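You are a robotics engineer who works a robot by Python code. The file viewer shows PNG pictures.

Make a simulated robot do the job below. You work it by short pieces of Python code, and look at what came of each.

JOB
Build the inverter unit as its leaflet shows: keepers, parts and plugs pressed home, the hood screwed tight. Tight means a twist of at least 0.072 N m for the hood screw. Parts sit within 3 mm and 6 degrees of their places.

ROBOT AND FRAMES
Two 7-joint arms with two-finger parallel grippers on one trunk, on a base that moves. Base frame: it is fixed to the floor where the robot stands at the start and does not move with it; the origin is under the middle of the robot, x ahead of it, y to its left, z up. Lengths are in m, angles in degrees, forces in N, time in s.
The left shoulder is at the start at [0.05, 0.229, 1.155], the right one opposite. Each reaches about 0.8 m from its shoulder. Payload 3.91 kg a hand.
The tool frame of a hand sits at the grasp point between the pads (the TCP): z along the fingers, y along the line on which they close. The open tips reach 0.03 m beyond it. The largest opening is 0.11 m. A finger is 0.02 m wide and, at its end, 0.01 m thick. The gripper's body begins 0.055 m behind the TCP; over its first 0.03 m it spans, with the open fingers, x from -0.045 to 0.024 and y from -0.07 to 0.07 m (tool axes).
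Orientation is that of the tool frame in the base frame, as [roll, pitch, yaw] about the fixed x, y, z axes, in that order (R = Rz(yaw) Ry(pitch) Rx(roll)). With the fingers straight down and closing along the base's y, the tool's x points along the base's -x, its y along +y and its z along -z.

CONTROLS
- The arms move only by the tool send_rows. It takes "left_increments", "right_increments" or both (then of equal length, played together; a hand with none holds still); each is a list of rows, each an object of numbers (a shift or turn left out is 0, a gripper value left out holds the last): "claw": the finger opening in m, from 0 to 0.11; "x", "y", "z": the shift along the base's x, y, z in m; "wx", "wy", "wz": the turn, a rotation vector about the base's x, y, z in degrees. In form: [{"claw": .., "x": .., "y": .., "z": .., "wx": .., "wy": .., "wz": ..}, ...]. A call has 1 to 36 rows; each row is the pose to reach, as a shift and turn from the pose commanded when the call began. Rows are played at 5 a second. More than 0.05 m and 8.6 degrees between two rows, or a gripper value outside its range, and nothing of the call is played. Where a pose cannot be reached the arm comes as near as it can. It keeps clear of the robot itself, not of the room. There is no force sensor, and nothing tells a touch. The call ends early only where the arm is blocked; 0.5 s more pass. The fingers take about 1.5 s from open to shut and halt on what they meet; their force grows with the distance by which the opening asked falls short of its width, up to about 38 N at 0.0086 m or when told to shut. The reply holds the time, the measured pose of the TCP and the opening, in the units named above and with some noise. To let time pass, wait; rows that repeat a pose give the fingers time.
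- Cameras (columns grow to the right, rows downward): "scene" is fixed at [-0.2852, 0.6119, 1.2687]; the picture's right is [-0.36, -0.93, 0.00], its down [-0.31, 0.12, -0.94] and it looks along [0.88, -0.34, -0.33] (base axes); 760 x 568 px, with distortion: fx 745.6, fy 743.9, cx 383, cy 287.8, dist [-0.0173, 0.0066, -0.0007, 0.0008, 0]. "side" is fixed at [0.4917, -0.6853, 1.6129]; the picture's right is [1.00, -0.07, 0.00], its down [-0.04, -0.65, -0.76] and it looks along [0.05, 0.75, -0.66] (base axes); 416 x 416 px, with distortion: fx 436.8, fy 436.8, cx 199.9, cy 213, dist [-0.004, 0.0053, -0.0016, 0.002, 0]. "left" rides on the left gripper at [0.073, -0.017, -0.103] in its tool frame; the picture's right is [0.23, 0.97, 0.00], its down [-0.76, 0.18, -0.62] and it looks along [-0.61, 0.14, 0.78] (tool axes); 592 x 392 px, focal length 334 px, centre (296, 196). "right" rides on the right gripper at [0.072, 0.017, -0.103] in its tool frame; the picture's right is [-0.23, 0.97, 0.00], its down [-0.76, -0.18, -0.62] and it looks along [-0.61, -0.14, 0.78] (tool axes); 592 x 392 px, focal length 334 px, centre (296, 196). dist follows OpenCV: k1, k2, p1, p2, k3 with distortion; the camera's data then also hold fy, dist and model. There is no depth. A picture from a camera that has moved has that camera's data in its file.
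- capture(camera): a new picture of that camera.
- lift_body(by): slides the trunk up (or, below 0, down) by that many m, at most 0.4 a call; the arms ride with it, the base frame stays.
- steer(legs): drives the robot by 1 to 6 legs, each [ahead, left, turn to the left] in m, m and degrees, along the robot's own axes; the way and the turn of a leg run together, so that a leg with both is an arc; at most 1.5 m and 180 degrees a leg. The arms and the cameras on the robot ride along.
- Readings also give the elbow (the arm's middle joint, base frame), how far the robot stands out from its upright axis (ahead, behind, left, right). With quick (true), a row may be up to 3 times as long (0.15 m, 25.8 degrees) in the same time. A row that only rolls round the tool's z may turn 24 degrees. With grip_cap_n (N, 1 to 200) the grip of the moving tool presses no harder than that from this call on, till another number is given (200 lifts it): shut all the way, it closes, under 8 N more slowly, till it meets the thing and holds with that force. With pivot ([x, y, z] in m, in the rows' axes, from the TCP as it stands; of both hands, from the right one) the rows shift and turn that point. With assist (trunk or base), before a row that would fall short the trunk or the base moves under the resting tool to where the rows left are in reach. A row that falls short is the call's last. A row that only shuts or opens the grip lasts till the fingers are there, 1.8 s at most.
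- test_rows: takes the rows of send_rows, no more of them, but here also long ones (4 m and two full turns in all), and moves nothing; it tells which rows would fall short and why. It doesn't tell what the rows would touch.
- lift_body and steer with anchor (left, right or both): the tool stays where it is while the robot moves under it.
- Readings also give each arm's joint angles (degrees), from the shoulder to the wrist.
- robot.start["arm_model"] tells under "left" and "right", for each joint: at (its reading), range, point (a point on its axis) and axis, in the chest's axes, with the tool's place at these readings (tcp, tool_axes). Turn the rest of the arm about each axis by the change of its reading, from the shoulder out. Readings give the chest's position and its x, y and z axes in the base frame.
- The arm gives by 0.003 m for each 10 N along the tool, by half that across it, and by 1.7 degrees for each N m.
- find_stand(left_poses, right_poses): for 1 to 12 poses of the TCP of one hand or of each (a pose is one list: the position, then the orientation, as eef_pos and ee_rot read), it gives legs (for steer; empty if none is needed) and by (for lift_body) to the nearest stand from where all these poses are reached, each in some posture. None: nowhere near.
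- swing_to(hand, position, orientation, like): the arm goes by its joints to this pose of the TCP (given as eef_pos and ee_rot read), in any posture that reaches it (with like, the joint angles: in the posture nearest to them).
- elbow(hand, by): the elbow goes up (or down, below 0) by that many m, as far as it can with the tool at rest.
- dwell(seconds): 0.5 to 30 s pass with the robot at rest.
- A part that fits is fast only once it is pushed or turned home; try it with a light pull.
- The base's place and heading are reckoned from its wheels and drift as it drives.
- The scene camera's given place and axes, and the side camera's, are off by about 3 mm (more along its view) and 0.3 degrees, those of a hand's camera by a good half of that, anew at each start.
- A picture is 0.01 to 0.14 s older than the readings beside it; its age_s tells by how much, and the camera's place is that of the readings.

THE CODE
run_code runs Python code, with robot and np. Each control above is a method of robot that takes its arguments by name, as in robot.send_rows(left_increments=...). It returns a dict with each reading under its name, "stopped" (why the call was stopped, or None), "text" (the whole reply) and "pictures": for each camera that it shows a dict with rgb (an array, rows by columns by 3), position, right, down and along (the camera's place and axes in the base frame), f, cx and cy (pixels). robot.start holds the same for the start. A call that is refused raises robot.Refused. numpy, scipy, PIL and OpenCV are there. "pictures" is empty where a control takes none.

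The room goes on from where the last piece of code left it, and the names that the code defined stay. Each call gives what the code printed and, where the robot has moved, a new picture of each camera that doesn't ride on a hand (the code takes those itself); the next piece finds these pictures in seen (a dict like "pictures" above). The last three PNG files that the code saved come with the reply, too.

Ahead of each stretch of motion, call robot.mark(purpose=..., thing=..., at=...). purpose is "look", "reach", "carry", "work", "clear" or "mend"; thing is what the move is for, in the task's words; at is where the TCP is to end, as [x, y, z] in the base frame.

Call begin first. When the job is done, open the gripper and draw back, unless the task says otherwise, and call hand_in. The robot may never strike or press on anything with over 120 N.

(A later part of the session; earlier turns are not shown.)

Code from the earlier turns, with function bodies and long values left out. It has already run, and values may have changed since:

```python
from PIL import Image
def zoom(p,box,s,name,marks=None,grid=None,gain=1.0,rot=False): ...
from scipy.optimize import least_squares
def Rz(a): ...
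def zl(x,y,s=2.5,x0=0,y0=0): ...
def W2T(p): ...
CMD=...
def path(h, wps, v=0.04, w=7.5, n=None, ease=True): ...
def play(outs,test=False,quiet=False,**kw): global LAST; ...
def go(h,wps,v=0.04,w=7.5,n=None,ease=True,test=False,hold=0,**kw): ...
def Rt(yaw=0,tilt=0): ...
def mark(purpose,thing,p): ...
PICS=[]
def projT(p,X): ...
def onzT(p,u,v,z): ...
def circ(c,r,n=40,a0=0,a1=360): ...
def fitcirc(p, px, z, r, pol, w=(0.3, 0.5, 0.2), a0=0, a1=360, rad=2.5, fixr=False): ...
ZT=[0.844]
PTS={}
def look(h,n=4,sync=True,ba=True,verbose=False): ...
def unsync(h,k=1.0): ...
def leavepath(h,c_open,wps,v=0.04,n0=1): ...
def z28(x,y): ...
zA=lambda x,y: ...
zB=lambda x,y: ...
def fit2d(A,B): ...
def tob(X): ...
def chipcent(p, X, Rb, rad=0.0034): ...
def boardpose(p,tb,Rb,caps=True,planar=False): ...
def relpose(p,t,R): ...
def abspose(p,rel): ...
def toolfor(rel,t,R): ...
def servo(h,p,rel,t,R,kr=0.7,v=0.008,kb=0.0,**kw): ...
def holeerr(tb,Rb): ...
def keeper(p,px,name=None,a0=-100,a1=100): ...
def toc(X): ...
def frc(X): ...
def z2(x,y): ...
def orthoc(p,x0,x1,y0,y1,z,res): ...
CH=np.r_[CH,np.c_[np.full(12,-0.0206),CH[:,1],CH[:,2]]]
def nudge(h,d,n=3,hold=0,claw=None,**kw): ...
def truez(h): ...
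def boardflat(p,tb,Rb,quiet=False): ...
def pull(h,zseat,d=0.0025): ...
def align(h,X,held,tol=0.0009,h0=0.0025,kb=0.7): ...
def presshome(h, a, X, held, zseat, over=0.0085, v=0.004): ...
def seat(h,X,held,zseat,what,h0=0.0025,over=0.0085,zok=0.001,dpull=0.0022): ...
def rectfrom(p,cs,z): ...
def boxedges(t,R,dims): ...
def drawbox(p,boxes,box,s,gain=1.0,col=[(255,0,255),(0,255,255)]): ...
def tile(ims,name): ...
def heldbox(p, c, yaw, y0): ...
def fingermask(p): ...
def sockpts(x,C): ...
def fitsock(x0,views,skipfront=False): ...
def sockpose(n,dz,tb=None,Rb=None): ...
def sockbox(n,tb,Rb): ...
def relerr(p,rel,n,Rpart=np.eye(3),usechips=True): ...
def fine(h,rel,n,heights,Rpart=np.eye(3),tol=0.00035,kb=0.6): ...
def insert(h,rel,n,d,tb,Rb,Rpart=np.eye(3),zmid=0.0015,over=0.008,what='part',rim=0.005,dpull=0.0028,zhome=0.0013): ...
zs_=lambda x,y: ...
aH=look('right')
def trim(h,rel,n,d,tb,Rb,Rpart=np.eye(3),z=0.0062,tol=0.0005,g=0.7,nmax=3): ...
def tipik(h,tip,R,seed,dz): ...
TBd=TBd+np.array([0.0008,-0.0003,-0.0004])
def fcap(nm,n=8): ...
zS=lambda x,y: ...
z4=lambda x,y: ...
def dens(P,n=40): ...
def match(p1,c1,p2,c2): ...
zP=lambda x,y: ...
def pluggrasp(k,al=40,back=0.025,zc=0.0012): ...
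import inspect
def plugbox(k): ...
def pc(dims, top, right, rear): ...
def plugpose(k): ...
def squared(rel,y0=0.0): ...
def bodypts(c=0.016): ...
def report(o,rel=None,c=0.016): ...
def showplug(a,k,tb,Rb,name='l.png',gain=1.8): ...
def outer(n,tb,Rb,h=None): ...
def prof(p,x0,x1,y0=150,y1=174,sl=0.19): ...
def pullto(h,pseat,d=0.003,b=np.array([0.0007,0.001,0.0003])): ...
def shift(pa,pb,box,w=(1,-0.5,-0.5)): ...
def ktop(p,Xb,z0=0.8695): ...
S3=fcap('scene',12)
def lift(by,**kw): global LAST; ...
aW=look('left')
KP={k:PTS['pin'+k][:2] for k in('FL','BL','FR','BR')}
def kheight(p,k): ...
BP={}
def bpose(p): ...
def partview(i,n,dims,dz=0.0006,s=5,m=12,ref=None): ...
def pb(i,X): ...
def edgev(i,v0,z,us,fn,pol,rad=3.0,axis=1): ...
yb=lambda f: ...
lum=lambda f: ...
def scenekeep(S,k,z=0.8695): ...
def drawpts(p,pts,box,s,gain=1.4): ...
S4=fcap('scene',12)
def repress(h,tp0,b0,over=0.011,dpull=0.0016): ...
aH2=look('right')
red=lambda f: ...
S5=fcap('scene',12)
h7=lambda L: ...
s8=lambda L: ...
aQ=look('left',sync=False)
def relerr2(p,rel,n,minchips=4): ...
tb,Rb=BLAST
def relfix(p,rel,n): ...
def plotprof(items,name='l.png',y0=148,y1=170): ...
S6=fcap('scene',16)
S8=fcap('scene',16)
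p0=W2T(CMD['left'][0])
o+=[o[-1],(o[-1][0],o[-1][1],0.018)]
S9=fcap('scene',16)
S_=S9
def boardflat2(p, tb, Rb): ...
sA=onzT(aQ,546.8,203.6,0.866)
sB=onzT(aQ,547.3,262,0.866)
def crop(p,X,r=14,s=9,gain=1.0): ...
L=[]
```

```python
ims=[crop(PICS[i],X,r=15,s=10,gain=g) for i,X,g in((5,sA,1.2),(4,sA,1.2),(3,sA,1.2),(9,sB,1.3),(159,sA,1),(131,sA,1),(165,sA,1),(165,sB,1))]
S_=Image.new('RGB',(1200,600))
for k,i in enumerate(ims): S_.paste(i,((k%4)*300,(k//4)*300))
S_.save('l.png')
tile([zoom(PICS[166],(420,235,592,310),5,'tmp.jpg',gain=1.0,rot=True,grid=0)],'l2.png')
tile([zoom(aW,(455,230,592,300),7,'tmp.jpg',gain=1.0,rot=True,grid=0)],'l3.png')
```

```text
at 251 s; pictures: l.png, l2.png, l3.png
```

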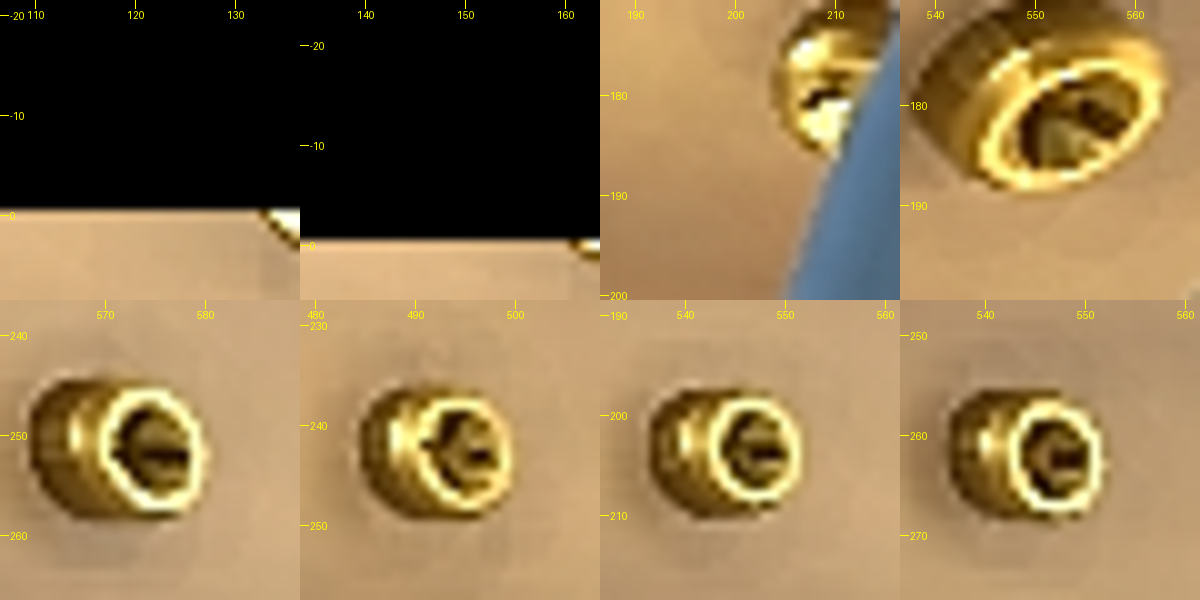

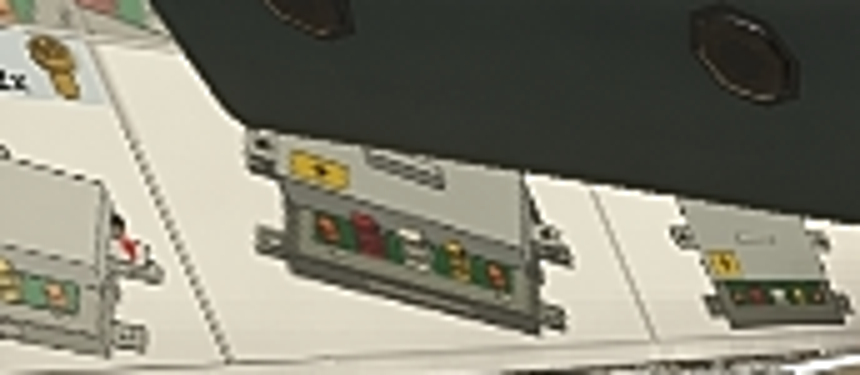

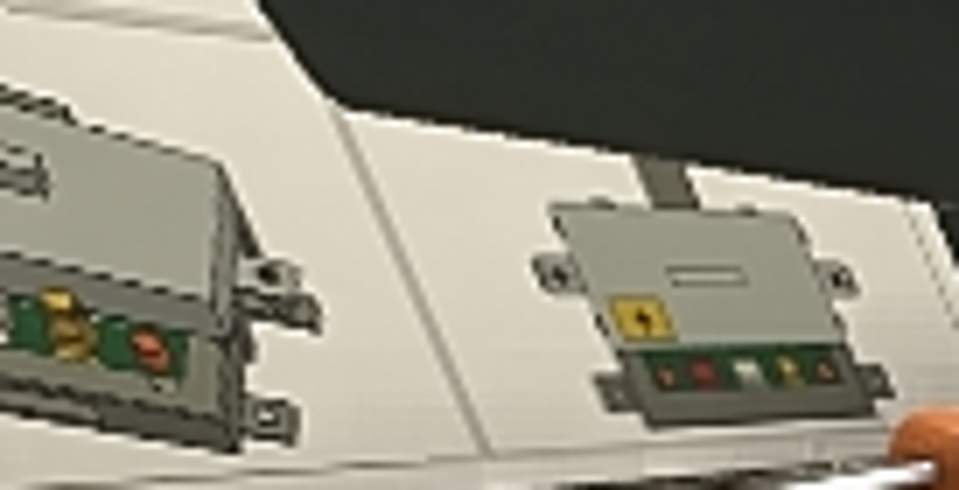

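```python
ims=[crop(PICS[i],sB,r=20,s=10,gain=g) for i,g in((5,1.1),(4,1.1),(9,1.3))]
tile(ims,'l.png')
tipX=np.array([0.805,-0.143,0.843])
L=[]
for p in PICS:
    q=projT(p,tipX)[0];C=W2T(p['position']);dist=np.linalg.norm(tipX-C)
    if 10<q[0]<582 and 10<q[1]<(200+0.14*q[0] if p['h']=='left' else 270-0.14*q[0]) and (tipX-C)@W2T(p['along'])>0: L.append((round(float(dist),3),p['id'],q.round(0),((tipX-C)/dist).round(2)))
L.sort(key=lambda x:x[0]);print(*L[:25],sep='\n')
tile([crop(PICS[l[1]],tipX+[0,-0.006,0],r=22,s=7,gain=1.3) for l in L[:4]],'r.png')
```

```text
(0.185, 37, array([438., 187.]), array([ 0.66,  0.14, -0.73]))
(0.227, 31, array([411., 140.]), array([ 0.55,  0.12, -0.83]))
(0.44, 119, array([568., 245.]), array([ 0.7 , -0.7 , -0.14]))
(0.441, 116, array([566., 225.]), array([ 0.69, -0.7 , -0.18]))
(0.441, 117, array([566., 225.]), array([ 0.69, -0.7 , -0.18]))
(0.441, 118, array([570., 245.]), array([ 0.7 , -0.7 , -0.14]))
(0.502, 158, array([511., 250.]), array([ 0.69, -0.71, -0.12]))
(0.504, 157, array([513., 250.]), array([ 0.7 , -0.71, -0.12]))
(0.505, 1, array([456., 185.]), array([ 0.62,  0.3 , -0.72]))
(0.509, 135, array([511., 221.]), array([ 0.69, -0.7 , -0.19]))
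(0.509, 137, array([511., 220.]), array([ 0.69, -0.7 , -0.19]))
(0.509, 139, array([511., 221.]), array([ 0.69, -0.7 , -0.19]))
(0.509, 143, array([511., 221.]), array([ 0.69, -0.7 , -0.19]))
(0.509, 145, array([511., 221.]), array([ 0.69, -0.7 , -0.19]))
(0.509, 147, array([511., 221.]), array([ 0.69, -0.7 , -0.19]))
(0.509, 153, array([511., 221.]), array([ 0.69, -0.7 , -0.19]))
(0.51, 132, array([511., 220.]), array([ 0.69, -0.7 , -0.19]))
(0.51, 156, array([511., 221.]), array([ 0.69, -0.7 , -0.19]))
(0.578, 167, array([460., 247.]), array([ 0.59, -0.8 , -0.11]))
(0.578, 168, array([459., 248.]), array([ 0.59, -0.8 , -0.11]))
(0.588, 166, array([448., 231.]), array([ 0.59, -0.79, -0.15]))
at 251 s; pictures: l.png, r.png
```

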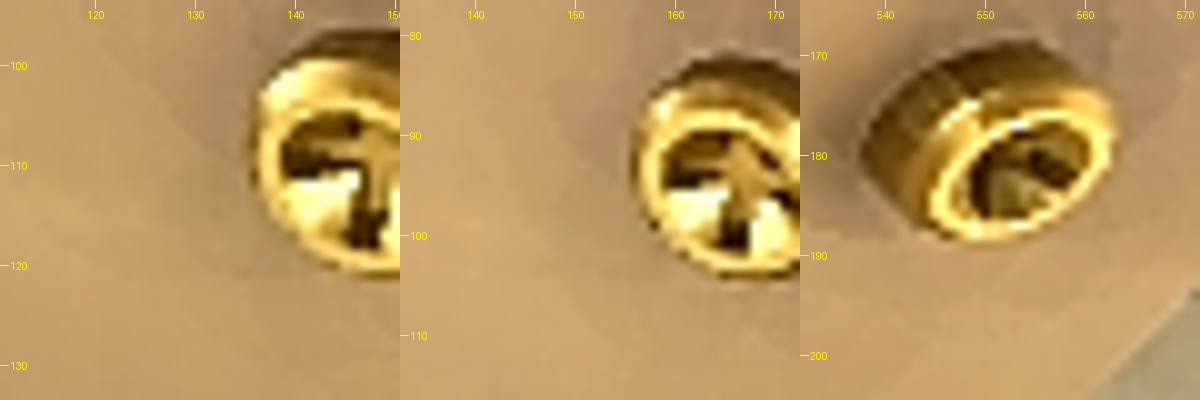

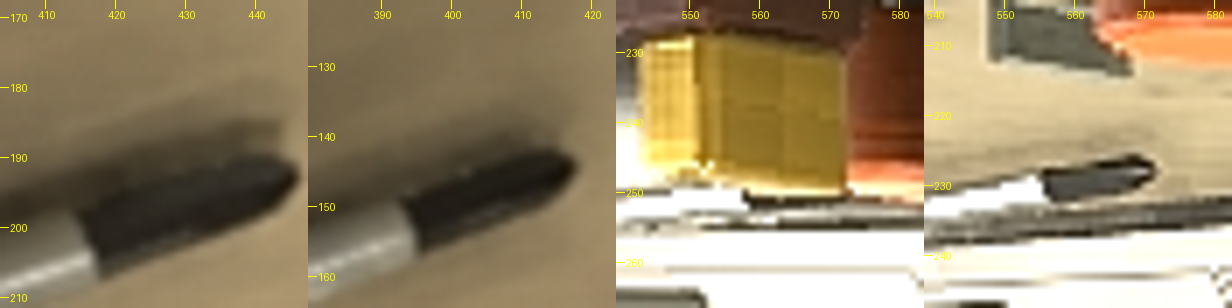

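```python
ear=np.array([0.652,-0.096,0.842]);ear2=np.array([0.652,-0.328,0.842])
for nm,X in(('earL',ear),('earR',ear2)):
    L=[]
    for p in PICS:
        q=projT(p,X)[0];C=W2T(p['position']);dist=np.linalg.norm(X-C)
        if 10<q[0]<582 and 10<q[1]<(195+0.14*q[0] if p['h']=='left' else 277-0.14*q[0]) and (X-C)@W2T(p['along'])>0 and dist<0.33: L.append((round(float(dist),3),p['id'],q.round(0).tolist(),((X-C)/dist).round(2).tolist()))
    L.sort(key=lambda x:x[0]);print(nm,*L[:16],sep='\n')
tile([zoom(aH,(265,50,335,170),7,'tmp.jpg',gain=1.3),zoom(aH2,(270,75,340,195),7,'tmp.jpg',gain=1.3)],'r.png')
```

```text
earL
(0.177, 20, [52.0, 54.0], [0.35, -0.5, -0.8])
(0.196, 19, [83.0, 39.0], [0.31, -0.44, -0.84])
(0.217, 18, [105.0, 28.0], [0.29, -0.4, -0.87])
(0.223, 55, [27.0, 196.0], [-0.5, -0.62, -0.6])
(0.235, 30, [164.0, 246.0], [0.65, -0.51, -0.57])
(0.248, 53, [69.0, 156.0], [-0.45, -0.56, -0.7])
(0.25, 29, [171.0, 218.0], [0.61, -0.48, -0.63])
(0.251, 28, [172.0, 215.0], [0.6, -0.48, -0.64])
(0.26, 40, [311.0, 228.0], [-0.11, -0.69, -0.72])
(0.265, 56, [87.0, 37.0], [-0.08, 0.52, -0.85])
(0.268, 27, [180.0, 195.0], [0.57, -0.45, -0.68])
(0.277, 78, [114.0, 67.0], [-0.01, 0.5, -0.86])
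(0.298, 61, [48.0, 190.0], [-0.47, -0.61, -0.63])
(0.31, 119, [451.0, 214.0], [0.49, -0.85, -0.2])
(0.311, 118, [454.0, 214.0], [0.5, -0.84, -0.2])
(0.313, 116, [450.0, 190.0], [0.48, -0.84, -0.26])
earR
(0.175, 75, [109.0, 36.0], [-0.15, 0.47, -0.87])
(0.175, 76, [109.0, 36.0], [-0.15, 0.47, -0.87])
(0.217, 73, [156.0, 21.0], [-0.1, 0.37, -0.92])
(0.278, 47, [10.0, 117.0], [-0.17, 0.7, -0.7])
(0.307, 97, [332.0, 211.0], [-0.05, -0.66, -0.75])
at 251 s; pictures: r.png
```

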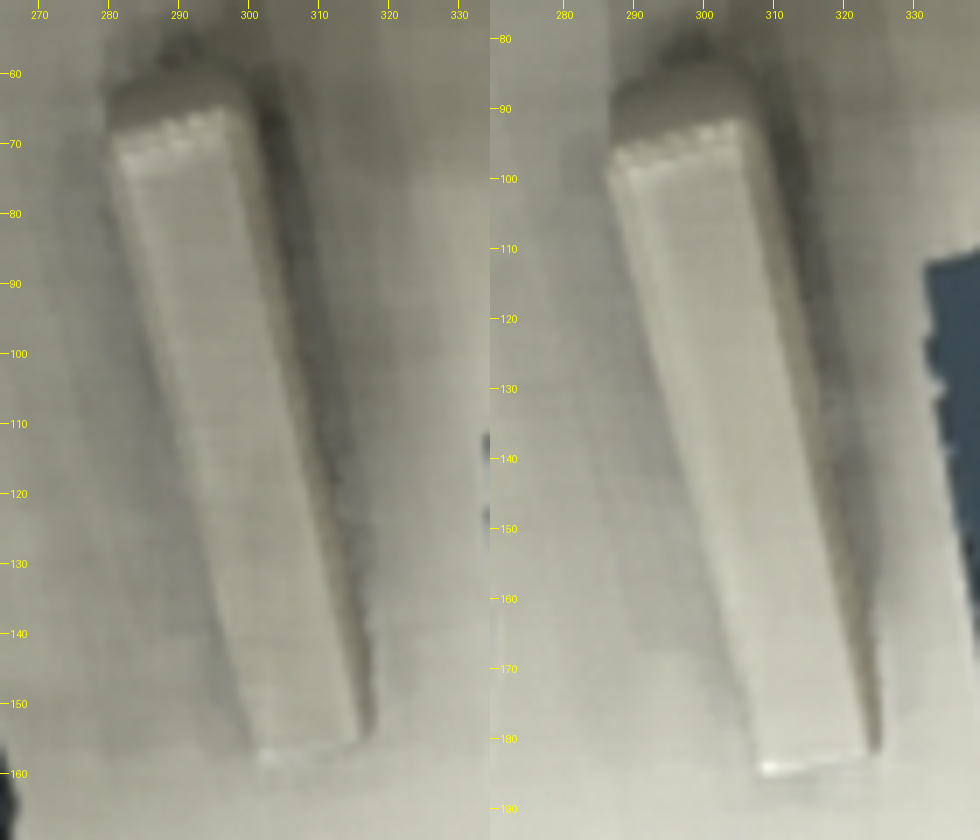

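```python
zoom(PICS[20],(0,0,330,200),3.6,'l.png',gain=1.1)
zoom(PICS[75],(0,0,260,150),4.5,'r.png',gain=1.1)
zoom(PICS[56],(0,0,420,260),2.8,'r2.png',gain=1.1)
```

```text
at 251 s; pictures: l.png, r.png, r2.png
```

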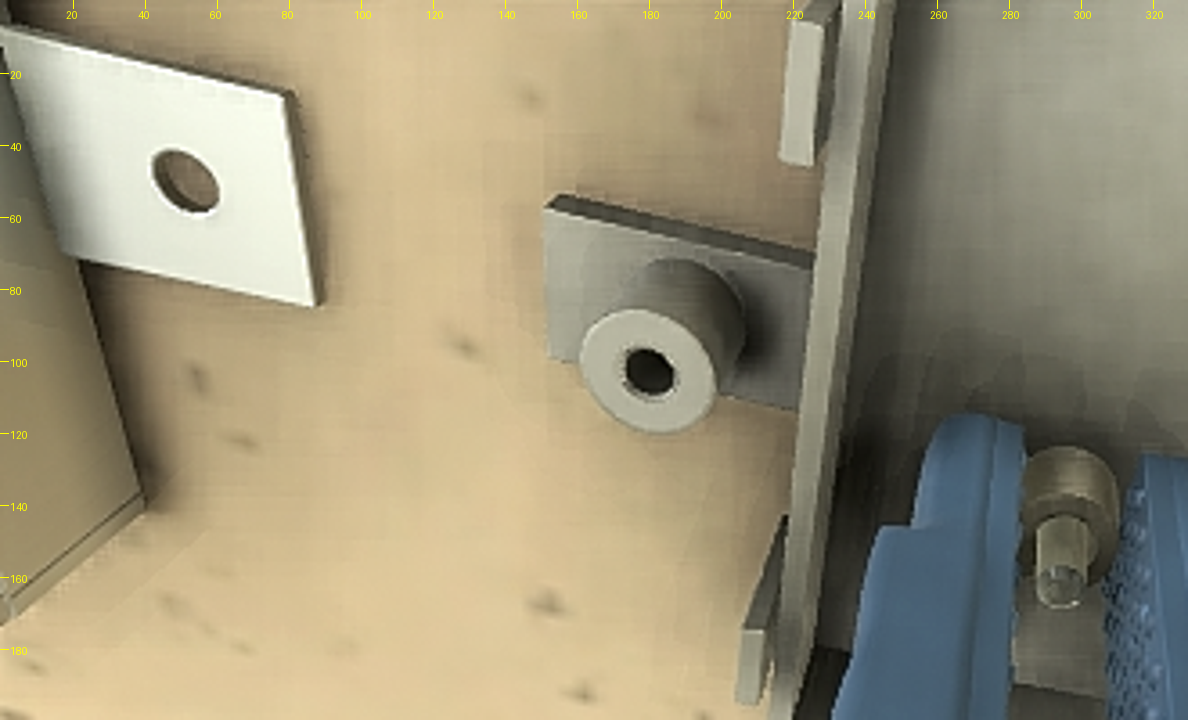

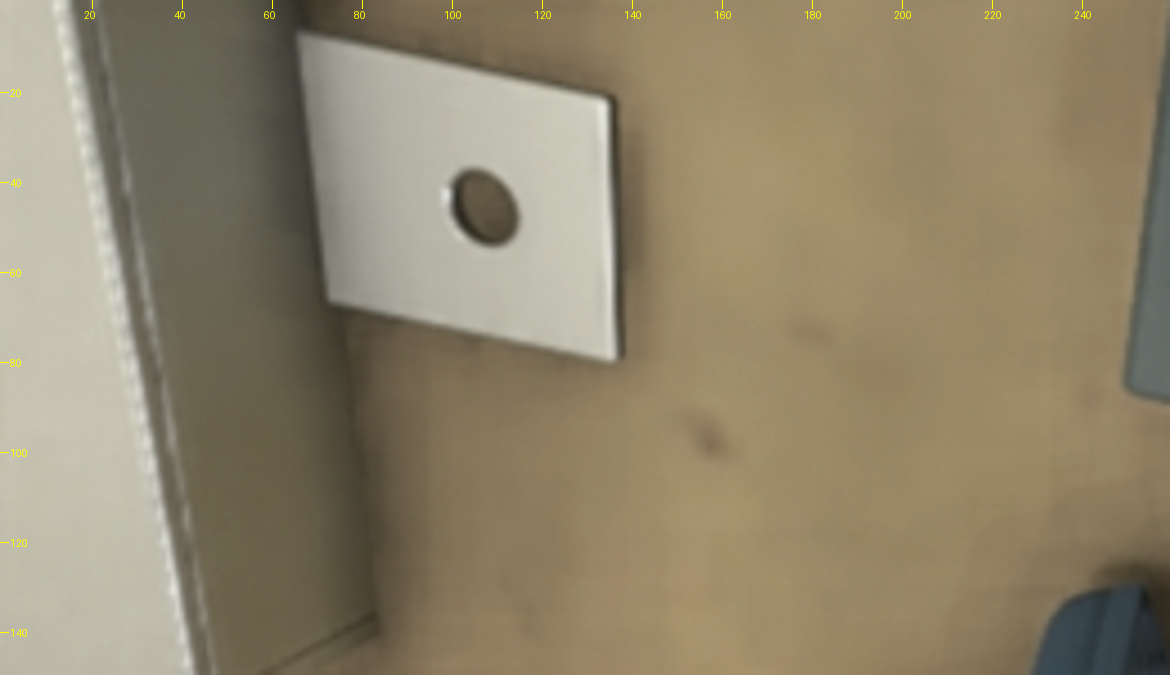

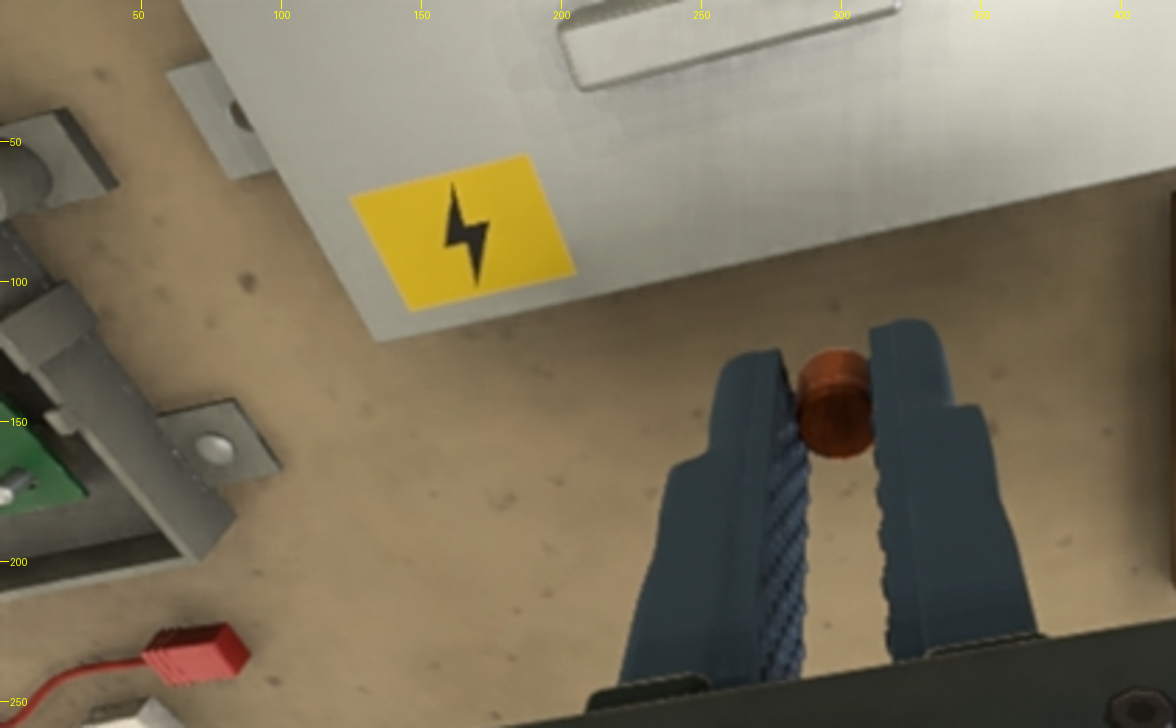

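```python
Z=ZT[0];print(Z)
def hole(i,px,z,r=0.0033,pol=1):
    f=fitcirc(PICS[i],px,z,r,pol,w=(0.2,0.3,0.5));print(i,f[0].round(1),f[1].round(4),'r',round(f[2]*1000,2),'rms',round(f[3],2));return f
obsL=[(PICS[i],*hole(i,projT(PICS[i],[0.652,-0.0965,Z+0.002])[0] if px is None else px,Z+0.002)[0]) for i,px in((20,(51.2,49.7)),(19,None),(18,None),(55,None),(53,None))]
obsR=[(PICS[i],*hole(i,px,Z+0.002)[0]) for i,px in((75,(107.3,45.5)),(76,(107.3,45.5)),(73,projT(PICS[73],onzT(PICS[75],107.3,45.5,Z+0.002))[0]))]
z36=lambda x,y:zl(x,y,3.6);z45=lambda x,y:zl(x,y,4.5);z28_=lambda x,y:zl(x,y,2.8)
print('earL corners',[onzT(PICS[20],*z36(*c),Z+0.002).round(4) for c in((284,95),(316,306),(62,252))],'hood FLbottom',onzT(PICS[20],*z36(146,512),Z).round(4))
print('earR corners',[onzT(PICS[75],*z45(*c),Z+0.002).round(4) for c in((298,32),(608,98),(616,360),(328,301))],'hood FRbottom',onzT(PICS[75],*z45(378,635),Z).round(4))
for z in(0.026,0.028,0.030): print(z,'top FL',onzT(PICS[56],*z28_(376,342),Z+z).round(4),onzT(PICS[56],*z28_(182,0),Z+z).round(4),onzT(PICS[56],*z28_(1176,167),Z+z).round(4))
for z in(0.038,0.040,0.042): print(z,'handle',[onzT(PICS[56],*z28_(*c),Z+z).round(4) for c in((558,28),(582,92),(902,10))],[onzT(aH2,*c,Z+z).round(4) for c in((286.5,97),(306.5,92),(325,182),(307.5,185.3))])
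print(PTS['bossL'],PTS['bossR'],np.linalg.norm(PTS['bossL']-PTS['bossR']))
```

```text
0.8398762937059827
20 [51.2 50. ] [ 0.6504 -0.0959  0.8419] r 3.38 rms 0.05
19 [81.7 40.1] [ 0.6525 -0.0966  0.8419] r 2.9 rms 0.29
18 [104.8  24.8] [ 0.6502 -0.0958  0.8419] r 3.39 rms 0.07
55 [ 25.4 196.6] [ 0.651  -0.0964  0.8419] r 3.39 rms 0.49
53 [ 70.6 157.3] [ 0.6528 -0.0965  0.8419] r 3.1 rms 0.38
75 [107.2  45.9] [ 0.6478 -0.3269  0.8419] r 3.28 rms 0.09
76 [107.3  45.8] [ 0.6479 -0.3269  0.8419] r 3.3 rms 0.08
73 [154.3  28.6] [ 0.6481 -0.3271  0.8419] r 3.31 rms 0.08
earL corners [array([ 0.6385, -0.0836,  0.8419]), array([ 0.662 , -0.0839,  0.8419]), array([ 0.6619, -0.1116,  0.8419])] hood FLbottom [ 0.6983 -0.112   0.8399]
earR corners [array([ 0.6597, -0.3112,  0.8419]), array([ 0.6597, -0.3391,  0.8419]), array([ 0.6361, -0.3389,  0.8419]), array([ 0.6362, -0.3108,  0.8419])] hood FRbottom [ 0.6002 -0.3104  0.8399]
0.026 top FL [ 0.6017 -0.1096  0.8659] [ 0.6729 -0.1105  0.8659] [ 0.5994 -0.2917  0.8659]
0.028 top FL [ 0.6024 -0.1108  0.8679] [ 0.6729 -0.1117  0.8679] [ 0.6002 -0.2911  0.8679]
0.03 top FL [ 0.6031 -0.1121  0.8699] [ 0.6729 -0.113   0.8699] [ 0.6009 -0.2906  0.8699]
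0.038 handle [array([ 0.6537, -0.1806,  0.8779]), array([ 0.6429, -0.1807,  0.8779]), array([ 0.6424, -0.2411,  0.8779])] [array([ 0.6431, -0.1844,  0.8779]), array([ 0.6542, -0.1841,  0.8779]), array([ 0.6535, -0.2452,  0.8779]), array([ 0.6419, -0.2453,  0.8779])]
0.04 handle [array([ 0.6539, -0.1812,  0.8799]), array([ 0.6432, -0.1813,  0.8799]), array([ 0.6428, -0.241 ,  0.8799])] [array([ 0.6434, -0.1836,  0.8799]), array([ 0.6543, -0.1833,  0.8799]), array([ 0.6536, -0.2438,  0.8799]), array([ 0.6422, -0.2438,  0.8799])]
0.042 handle [array([ 0.6541, -0.1818,  0.8819]), array([ 0.6435, -0.1819,  0.8819]), array([ 0.6431, -0.241 ,  0.8819])] [array([ 0.6436, -0.1828,  0.8819]), array([ 0.6545, -0.1826,  0.8819]), array([ 0.6537, -0.2423,  0.8819]), array([ 0.6424, -0.2423,  0.8819])]
[0.6532 0.1918 0.8619] [ 0.6513 -0.04    0.8618] 0.23186059556507166
at 251 s; pictures: none, as the robot has not moved
```

```python
p0=W2T(CMD['left'][0])
o=path('left',[(p0+[0.012,0,0.016],None,None),(p0+[0.015,0.004,0.043],Rt(-5,-45),None),([0.622,0.14,0.955],Rt(-45,-22),0.02),([0.613,0.245,0.935],Rt(-86,-2),0.02),([0.613,0.257,0.918],Rt(-90,0),0.02)],v=0.035)
report(o,c=0.02);r_=play({'left':o},test=True)
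```

```text
tcp [0.623 0.042 0.902] body [0.694 0.097 0.905] tips [0.607 0.062 0.875] cam [0.653 0.039 1.011]
tcp [0.629 0.045 0.933] body [0.704 0.095 0.938] tips [0.616 0.066 0.904] cam [0.655 0.04  1.042]
tcp [0.63  0.052 0.941] body [0.708 0.095 0.951] tips [0.62  0.074 0.912] cam [0.648 0.048 1.053]
tcp [0.629 0.063 0.946] body [0.711 0.098 0.959] tips [0.623 0.085 0.916] cam [0.641 0.06  1.058]
tcp [0.628 0.077 0.95 ] body [0.712 0.104 0.966] tips [0.626 0.098 0.919] cam [0.633 0.076 1.062]
tcp [0.626 0.092 0.952] body [0.712 0.111 0.973] tips [0.628 0.113 0.921] cam [0.626 0.094 1.065]
tcp [0.625 0.109 0.954] body [0.71  0.119 0.979] tips [0.631 0.128 0.922] cam [0.618 0.113 1.067]
tcp [0.623 0.125 0.955] body [0.708 0.127 0.984] tips [0.633 0.143 0.923] cam [0.611 0.134 1.067]
tcp [0.622 0.141 0.955] body [0.705 0.135 0.989] tips [0.635 0.156 0.923] cam [0.605 0.154 1.066]
tcp [0.62  0.156 0.955] body [0.702 0.143 0.991] tips [0.636 0.168 0.923] cam [0.603 0.176 1.064]
tcp [0.619 0.171 0.953] body [0.697 0.152 0.993] tips [0.636 0.18  0.921] cam [0.601 0.198 1.062]
tcp [0.617 0.186 0.951] body [0.692 0.161 0.993] tips [0.635 0.192 0.919] cam [0.6   0.221 1.058]
tcp [0.615 0.202 0.948] body [0.687 0.171 0.993] tips [0.635 0.204 0.917] cam [0.6   0.243 1.052]
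tcp [0.614 0.218 0.944] body [0.681 0.182 0.992] tips [0.634 0.216 0.913] cam [0.601 0.266 1.046]
tcp [0.613 0.235 0.939] body [0.675 0.194 0.99 ] tips [0.634 0.229 0.908] cam [0.604 0.289 1.038]
tcp [0.613 0.251 0.928] body [0.67  0.207 0.983] tips [0.633 0.242 0.898] cam [0.608 0.31  1.024]
tcp [0.613 0.257 0.918] body [0.558 0.212 0.973] tips [0.603 0.247 0.888] cam [0.582 0.318 1.013]
every row is in reach
at 251 s; pictures: scene, side
```

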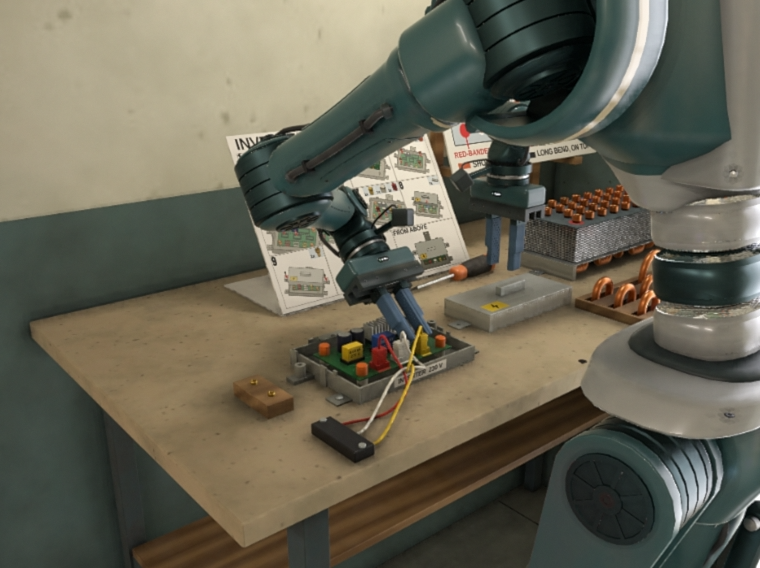

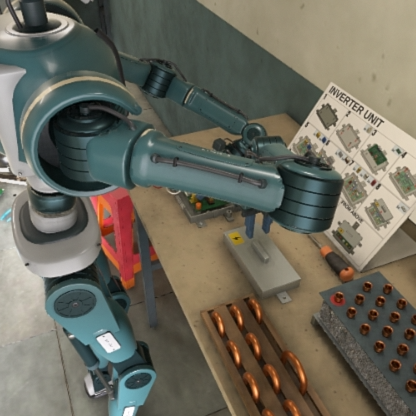

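```python
go('left',[(p0+[0.012,0,0.016],None,None),(p0+[0.015,0.004,0.043],Rt(-5,-45),None)],v=0.025,quiet=True)
aZ=look('left',sync=False);zoom(aZ,(100,0,592,280),2.4,'l2.png');print({k:kheight(aZ,k) for k in KP})
mark('reach','first screw',[0.613,0.257,0.895])
go('left',[([0.622,0.14,0.955],Rt(-45,-22),0.02),([0.613,0.245,0.935],Rt(-86,-2),0.02),([0.613,0.257,0.918],Rt(-90,0),0.02)],v=0.035)
aS1=look('left');zoom(aS1,(0,0,592,392),2,'l.png');print({k:kheight(aS1,k) for k in KP})
S10=fcap('scene',16)
for nm,bx in dict(BL=(316,339,332,350),FL=(353,359,369,370),BR=(396,314,409,324),FR=(433,331,448,342)).items(): print(nm,shift(S3,S10,bx))
zoom(S10,(280,300,490,470),5.5,'s.png',gain=1.1)
```

```text
pic 178 left specks (62, 46, array([ 0.4, -0.7])) tool(T) [0.6289 0.0459 0.9386] -cmd [-0.9 -0.4  1.6] bias [-0.9 -0.4  1.6] rot-cmd [-0.    0.08 -0.13] ZT 0.8399
{'FL': (np.float64(869.5), 0.69, 0.1, 0.32), 'BL': None, 'FR': (np.float64(869.9), 0.34, 0.5, 0.26), 'BR': None}
left t=256.1 meas(T)=[0.611  0.2573 0.9189] cmd(T)=[0.613 0.257 0.918] err_mm=[-2.   0.3  0.9] rot_err=[ 0.1 -0.  -0.2] grip=0.0197 q=[73.0, 64.1, -103.1, 117.9, 69.0, -69.1, -31.9] chestz=1.2715
pic 179 left specks (78, 54, array([-1.1,  0.5])) tool(T) [0.6106 0.258  0.9185] -cmd [-2.4  1.   0.5] bias [-2.4  1.   0.5] rot-cmd [ 0.08  0.11 -0.14] ZT 0.8399
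{'FL': None, 'BL': None, 'FR': None, 'BR': None}
BL [ 0.27 -0.85]
FL [ 0.23 -0.08]
BR [0.05 0.88]
FR [0.31 0.53]
at 256 s; pictures: scene, side, l2.png, l.png, s.png
```

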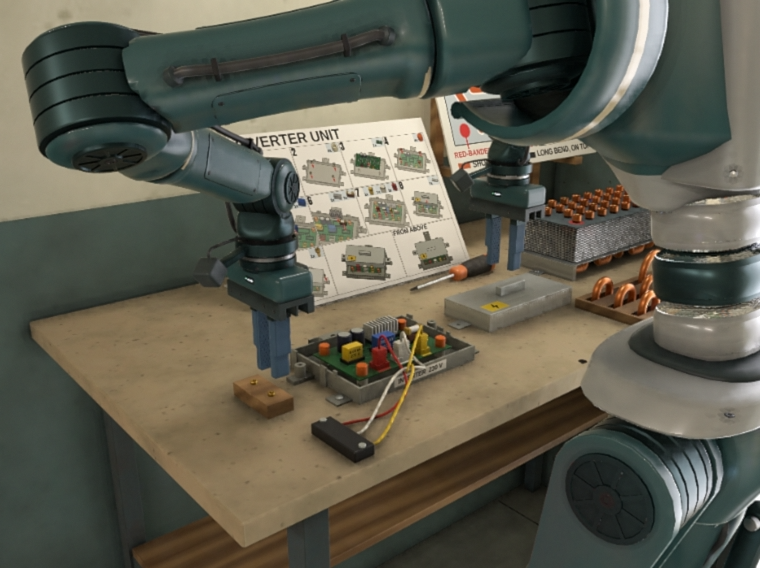

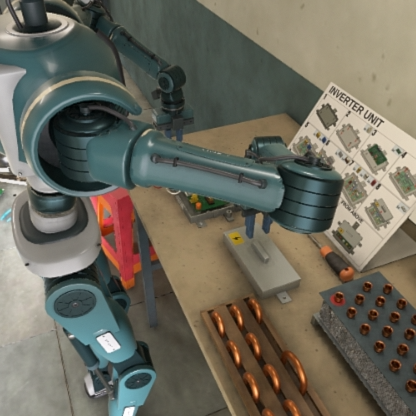

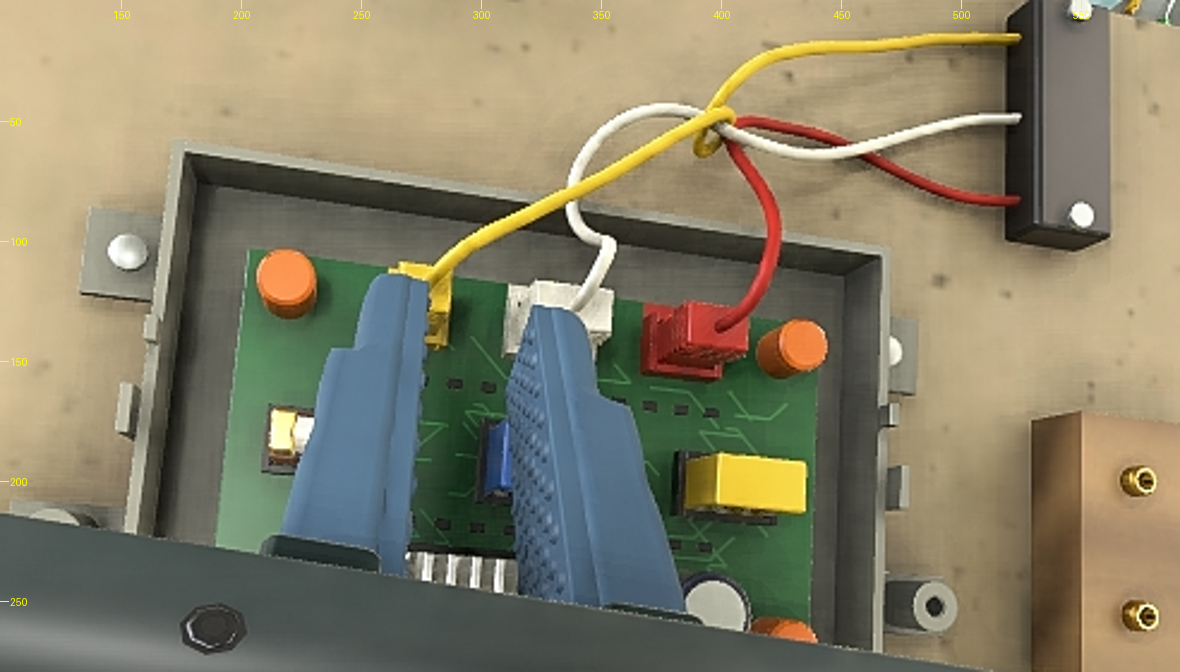

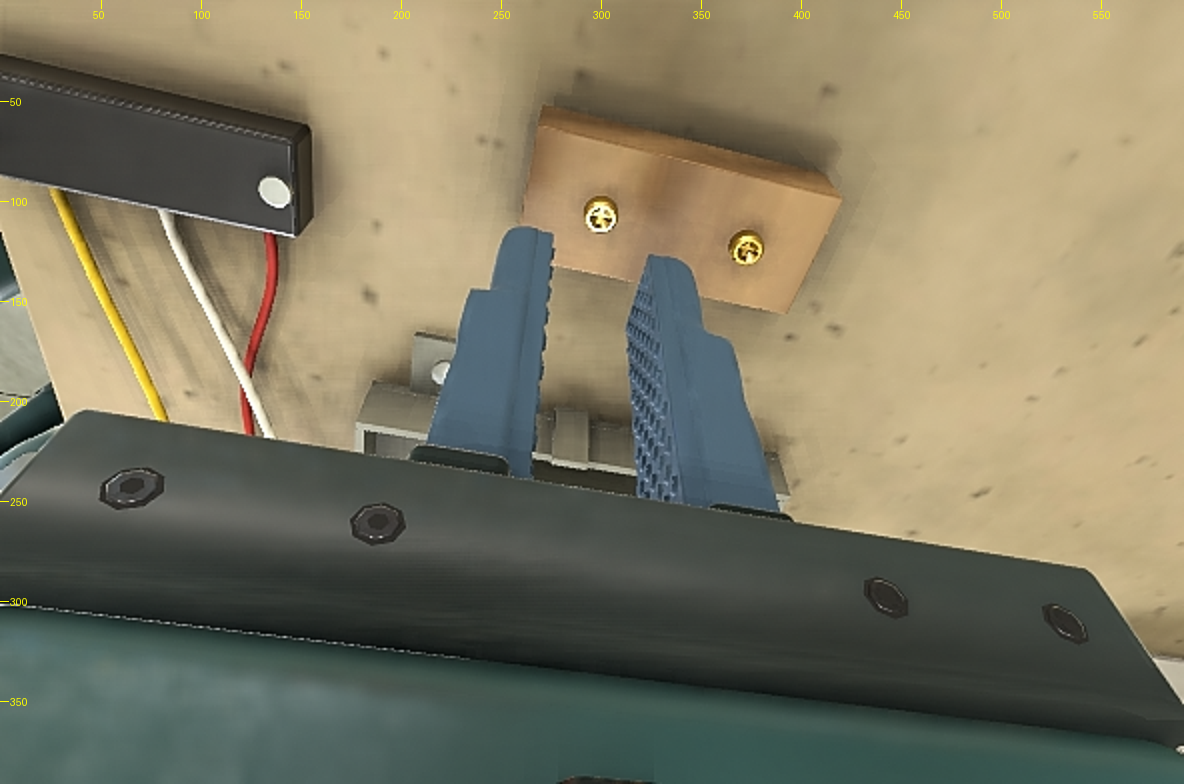

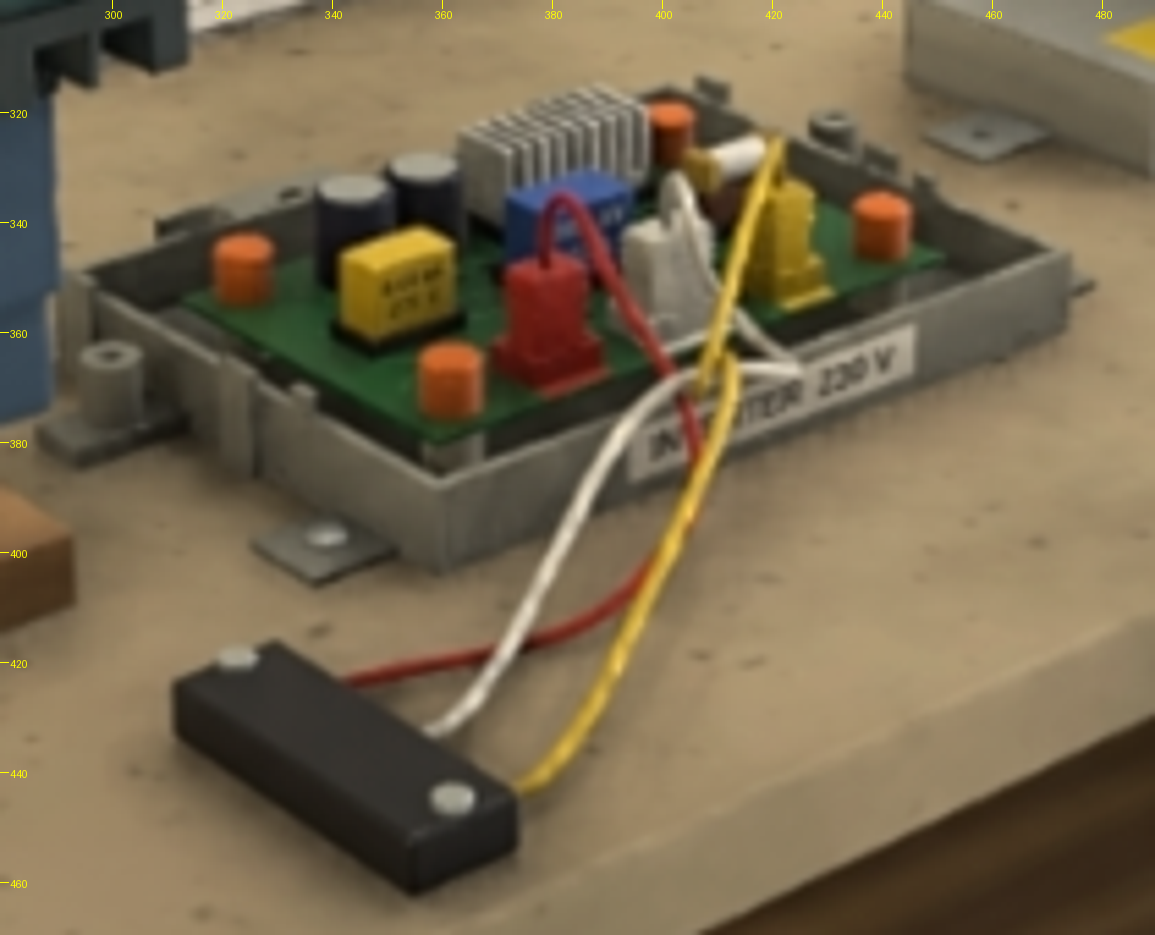

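```python
rows_=[]
for k in KP:
    q=scenekeep(S3,k);c=q.mean(0).round().astype(int)
    rows_.append([drawpts(S_,q,(c[0]-9,c[1]-6,c[0]+9,c[1]+13),11) for S_ in(S3,S4,S5,S9,S10)])
w,h=rows_[0][0].size;im=Image.new('RGB',(5*w,4*h))
for i,r_ in enumerate(rows_):
    for j,x in enumerate(r_): im.paste(x,(j*w,i*h))
im.save('s.png')
print({k:kheight(PICS[i],'BL') for k,i in(('169',169),('170',170),('166',166),('178',178))})
```

```text
{'169': None, '170': None, '166': None, '178': None}
at 256 s; pictures: s.png
```

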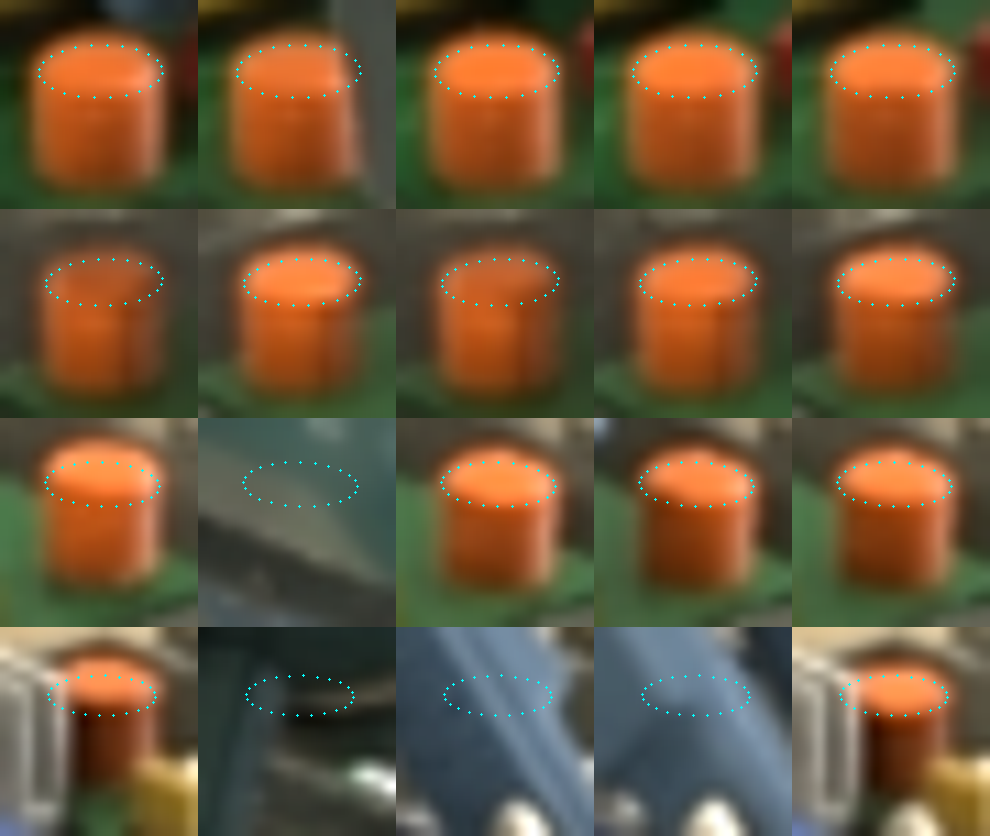

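```python
src=inspect.getsource(kheight).replace('15<px[1]<195','15<px[1]<258');exec(src)
for i in(169,170,166,57,58,59,60,61):
    print(i,{k:kheight(PICS[i],k) for k in('FL','BL')})
zoom(aS1,(255,45,425,165),7,'l.png')
```

```text
169 {'FL': (np.float64(871.8), 1.34, 0.5, 0.48), 'BL': (np.float64(870.4), 1.81, 0.0, 0.5)}
170 {'FL': (np.float64(870.6), 0.62, 0.3, 0.24), 'BL': (np.float64(871.8), 1.04, 0.3, 0.35)}
166 {'FL': (np.float64(870.1), 3.6, 1.0, 0.75), 'BL': (np.float64(870.4), 4.52, 0.7, 0.49)}
57 {'FL': (np.float64(869.1), 0.62, 0.1, 0.12), 'BL': None}
58 {'FL': (np.float64(870.2), 0.71, 0.0, 0.26), 'BL': (np.float64(871.5), 0.56, 1.5, 0.37)}
59 {'FL': (np.float64(869.6), 0.77, 0.2, 0.1), 'BL': (np.float64(869.8), 0.61, 0.0, 0.22)}
60 {'FL': (np.float64(869.8), 0.77, 0.2, 0.2), 'BL': (np.float64(870.0), 0.6, 0.0, 0.19)}
61 {'FL': None, 'BL': None}
at 256 s; pictures: l.png
```

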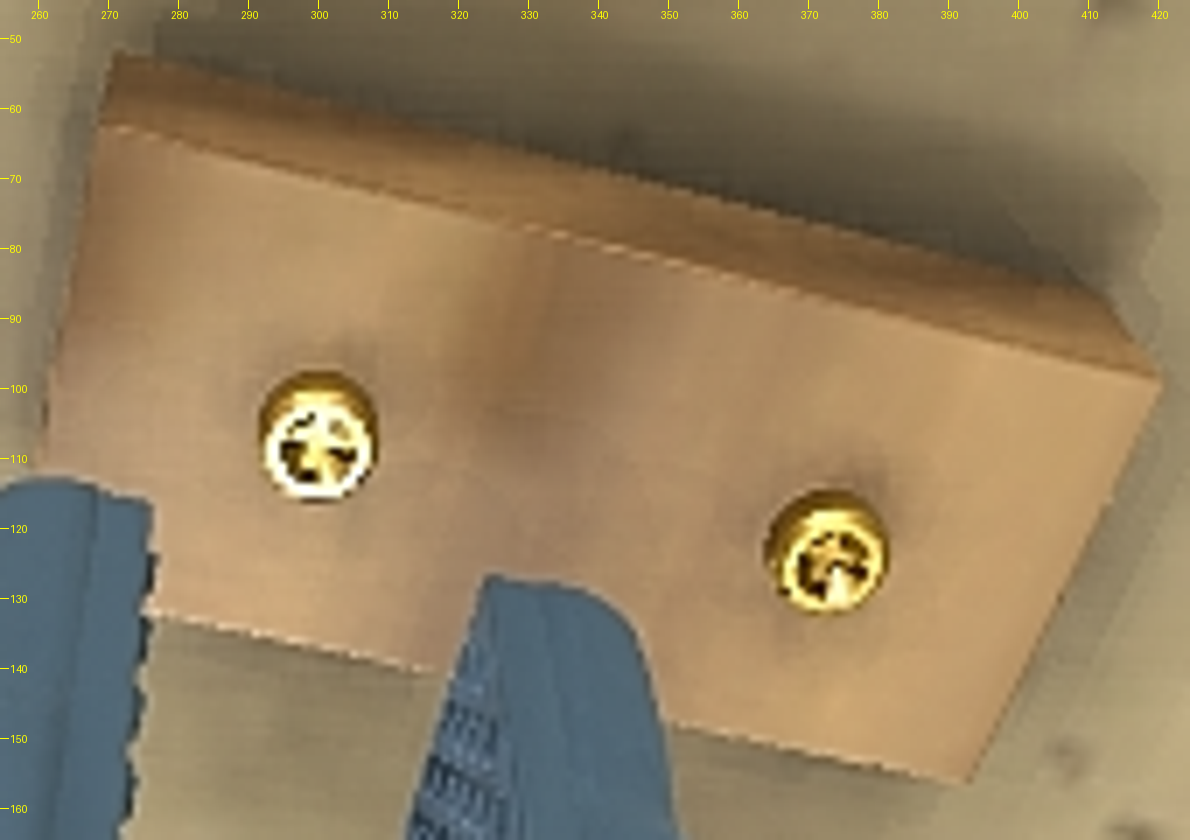

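```python
def kview(i,k,s=7,r=22):
    p=PICS[i];b=bpose(PICS[160]);X=np.r_[KP[k],0.8632];q=projT(p,X)[0];x,y=int(q[0]),int(q[1]);box=(x-r,y-r,x+r,y+r)
    pts=np.r_[projT(p,circ(np.r_[KP[k],0.8575],0.007,16,0,360)),projT(p,circ(np.r_[KP[k],0.8695],0.006,16,0,360))]
    return drawpts(p,pts,box,s,gain=1.3)
ims=[kview(i,k) for k in('FL','BL') for i in(166,167,169,170)]
w,h=ims[0].size;im=Image.new('RGB',(4*w,2*h))
for j,x in enumerate(ims): im.paste(x,((j%4)*w,(j//4)*h))
im.save('l.png')
tile([kview(132,'FR'),kview(156,'FR'),kview(132,'BR'),kview(156,'BR')],'l2.png')
zoom(PICS[166],(405,140,592,225),6.5,'l3.png',gain=1.3)
```

```text
at 256 s; pictures: l.png, l2.png, l3.png
```

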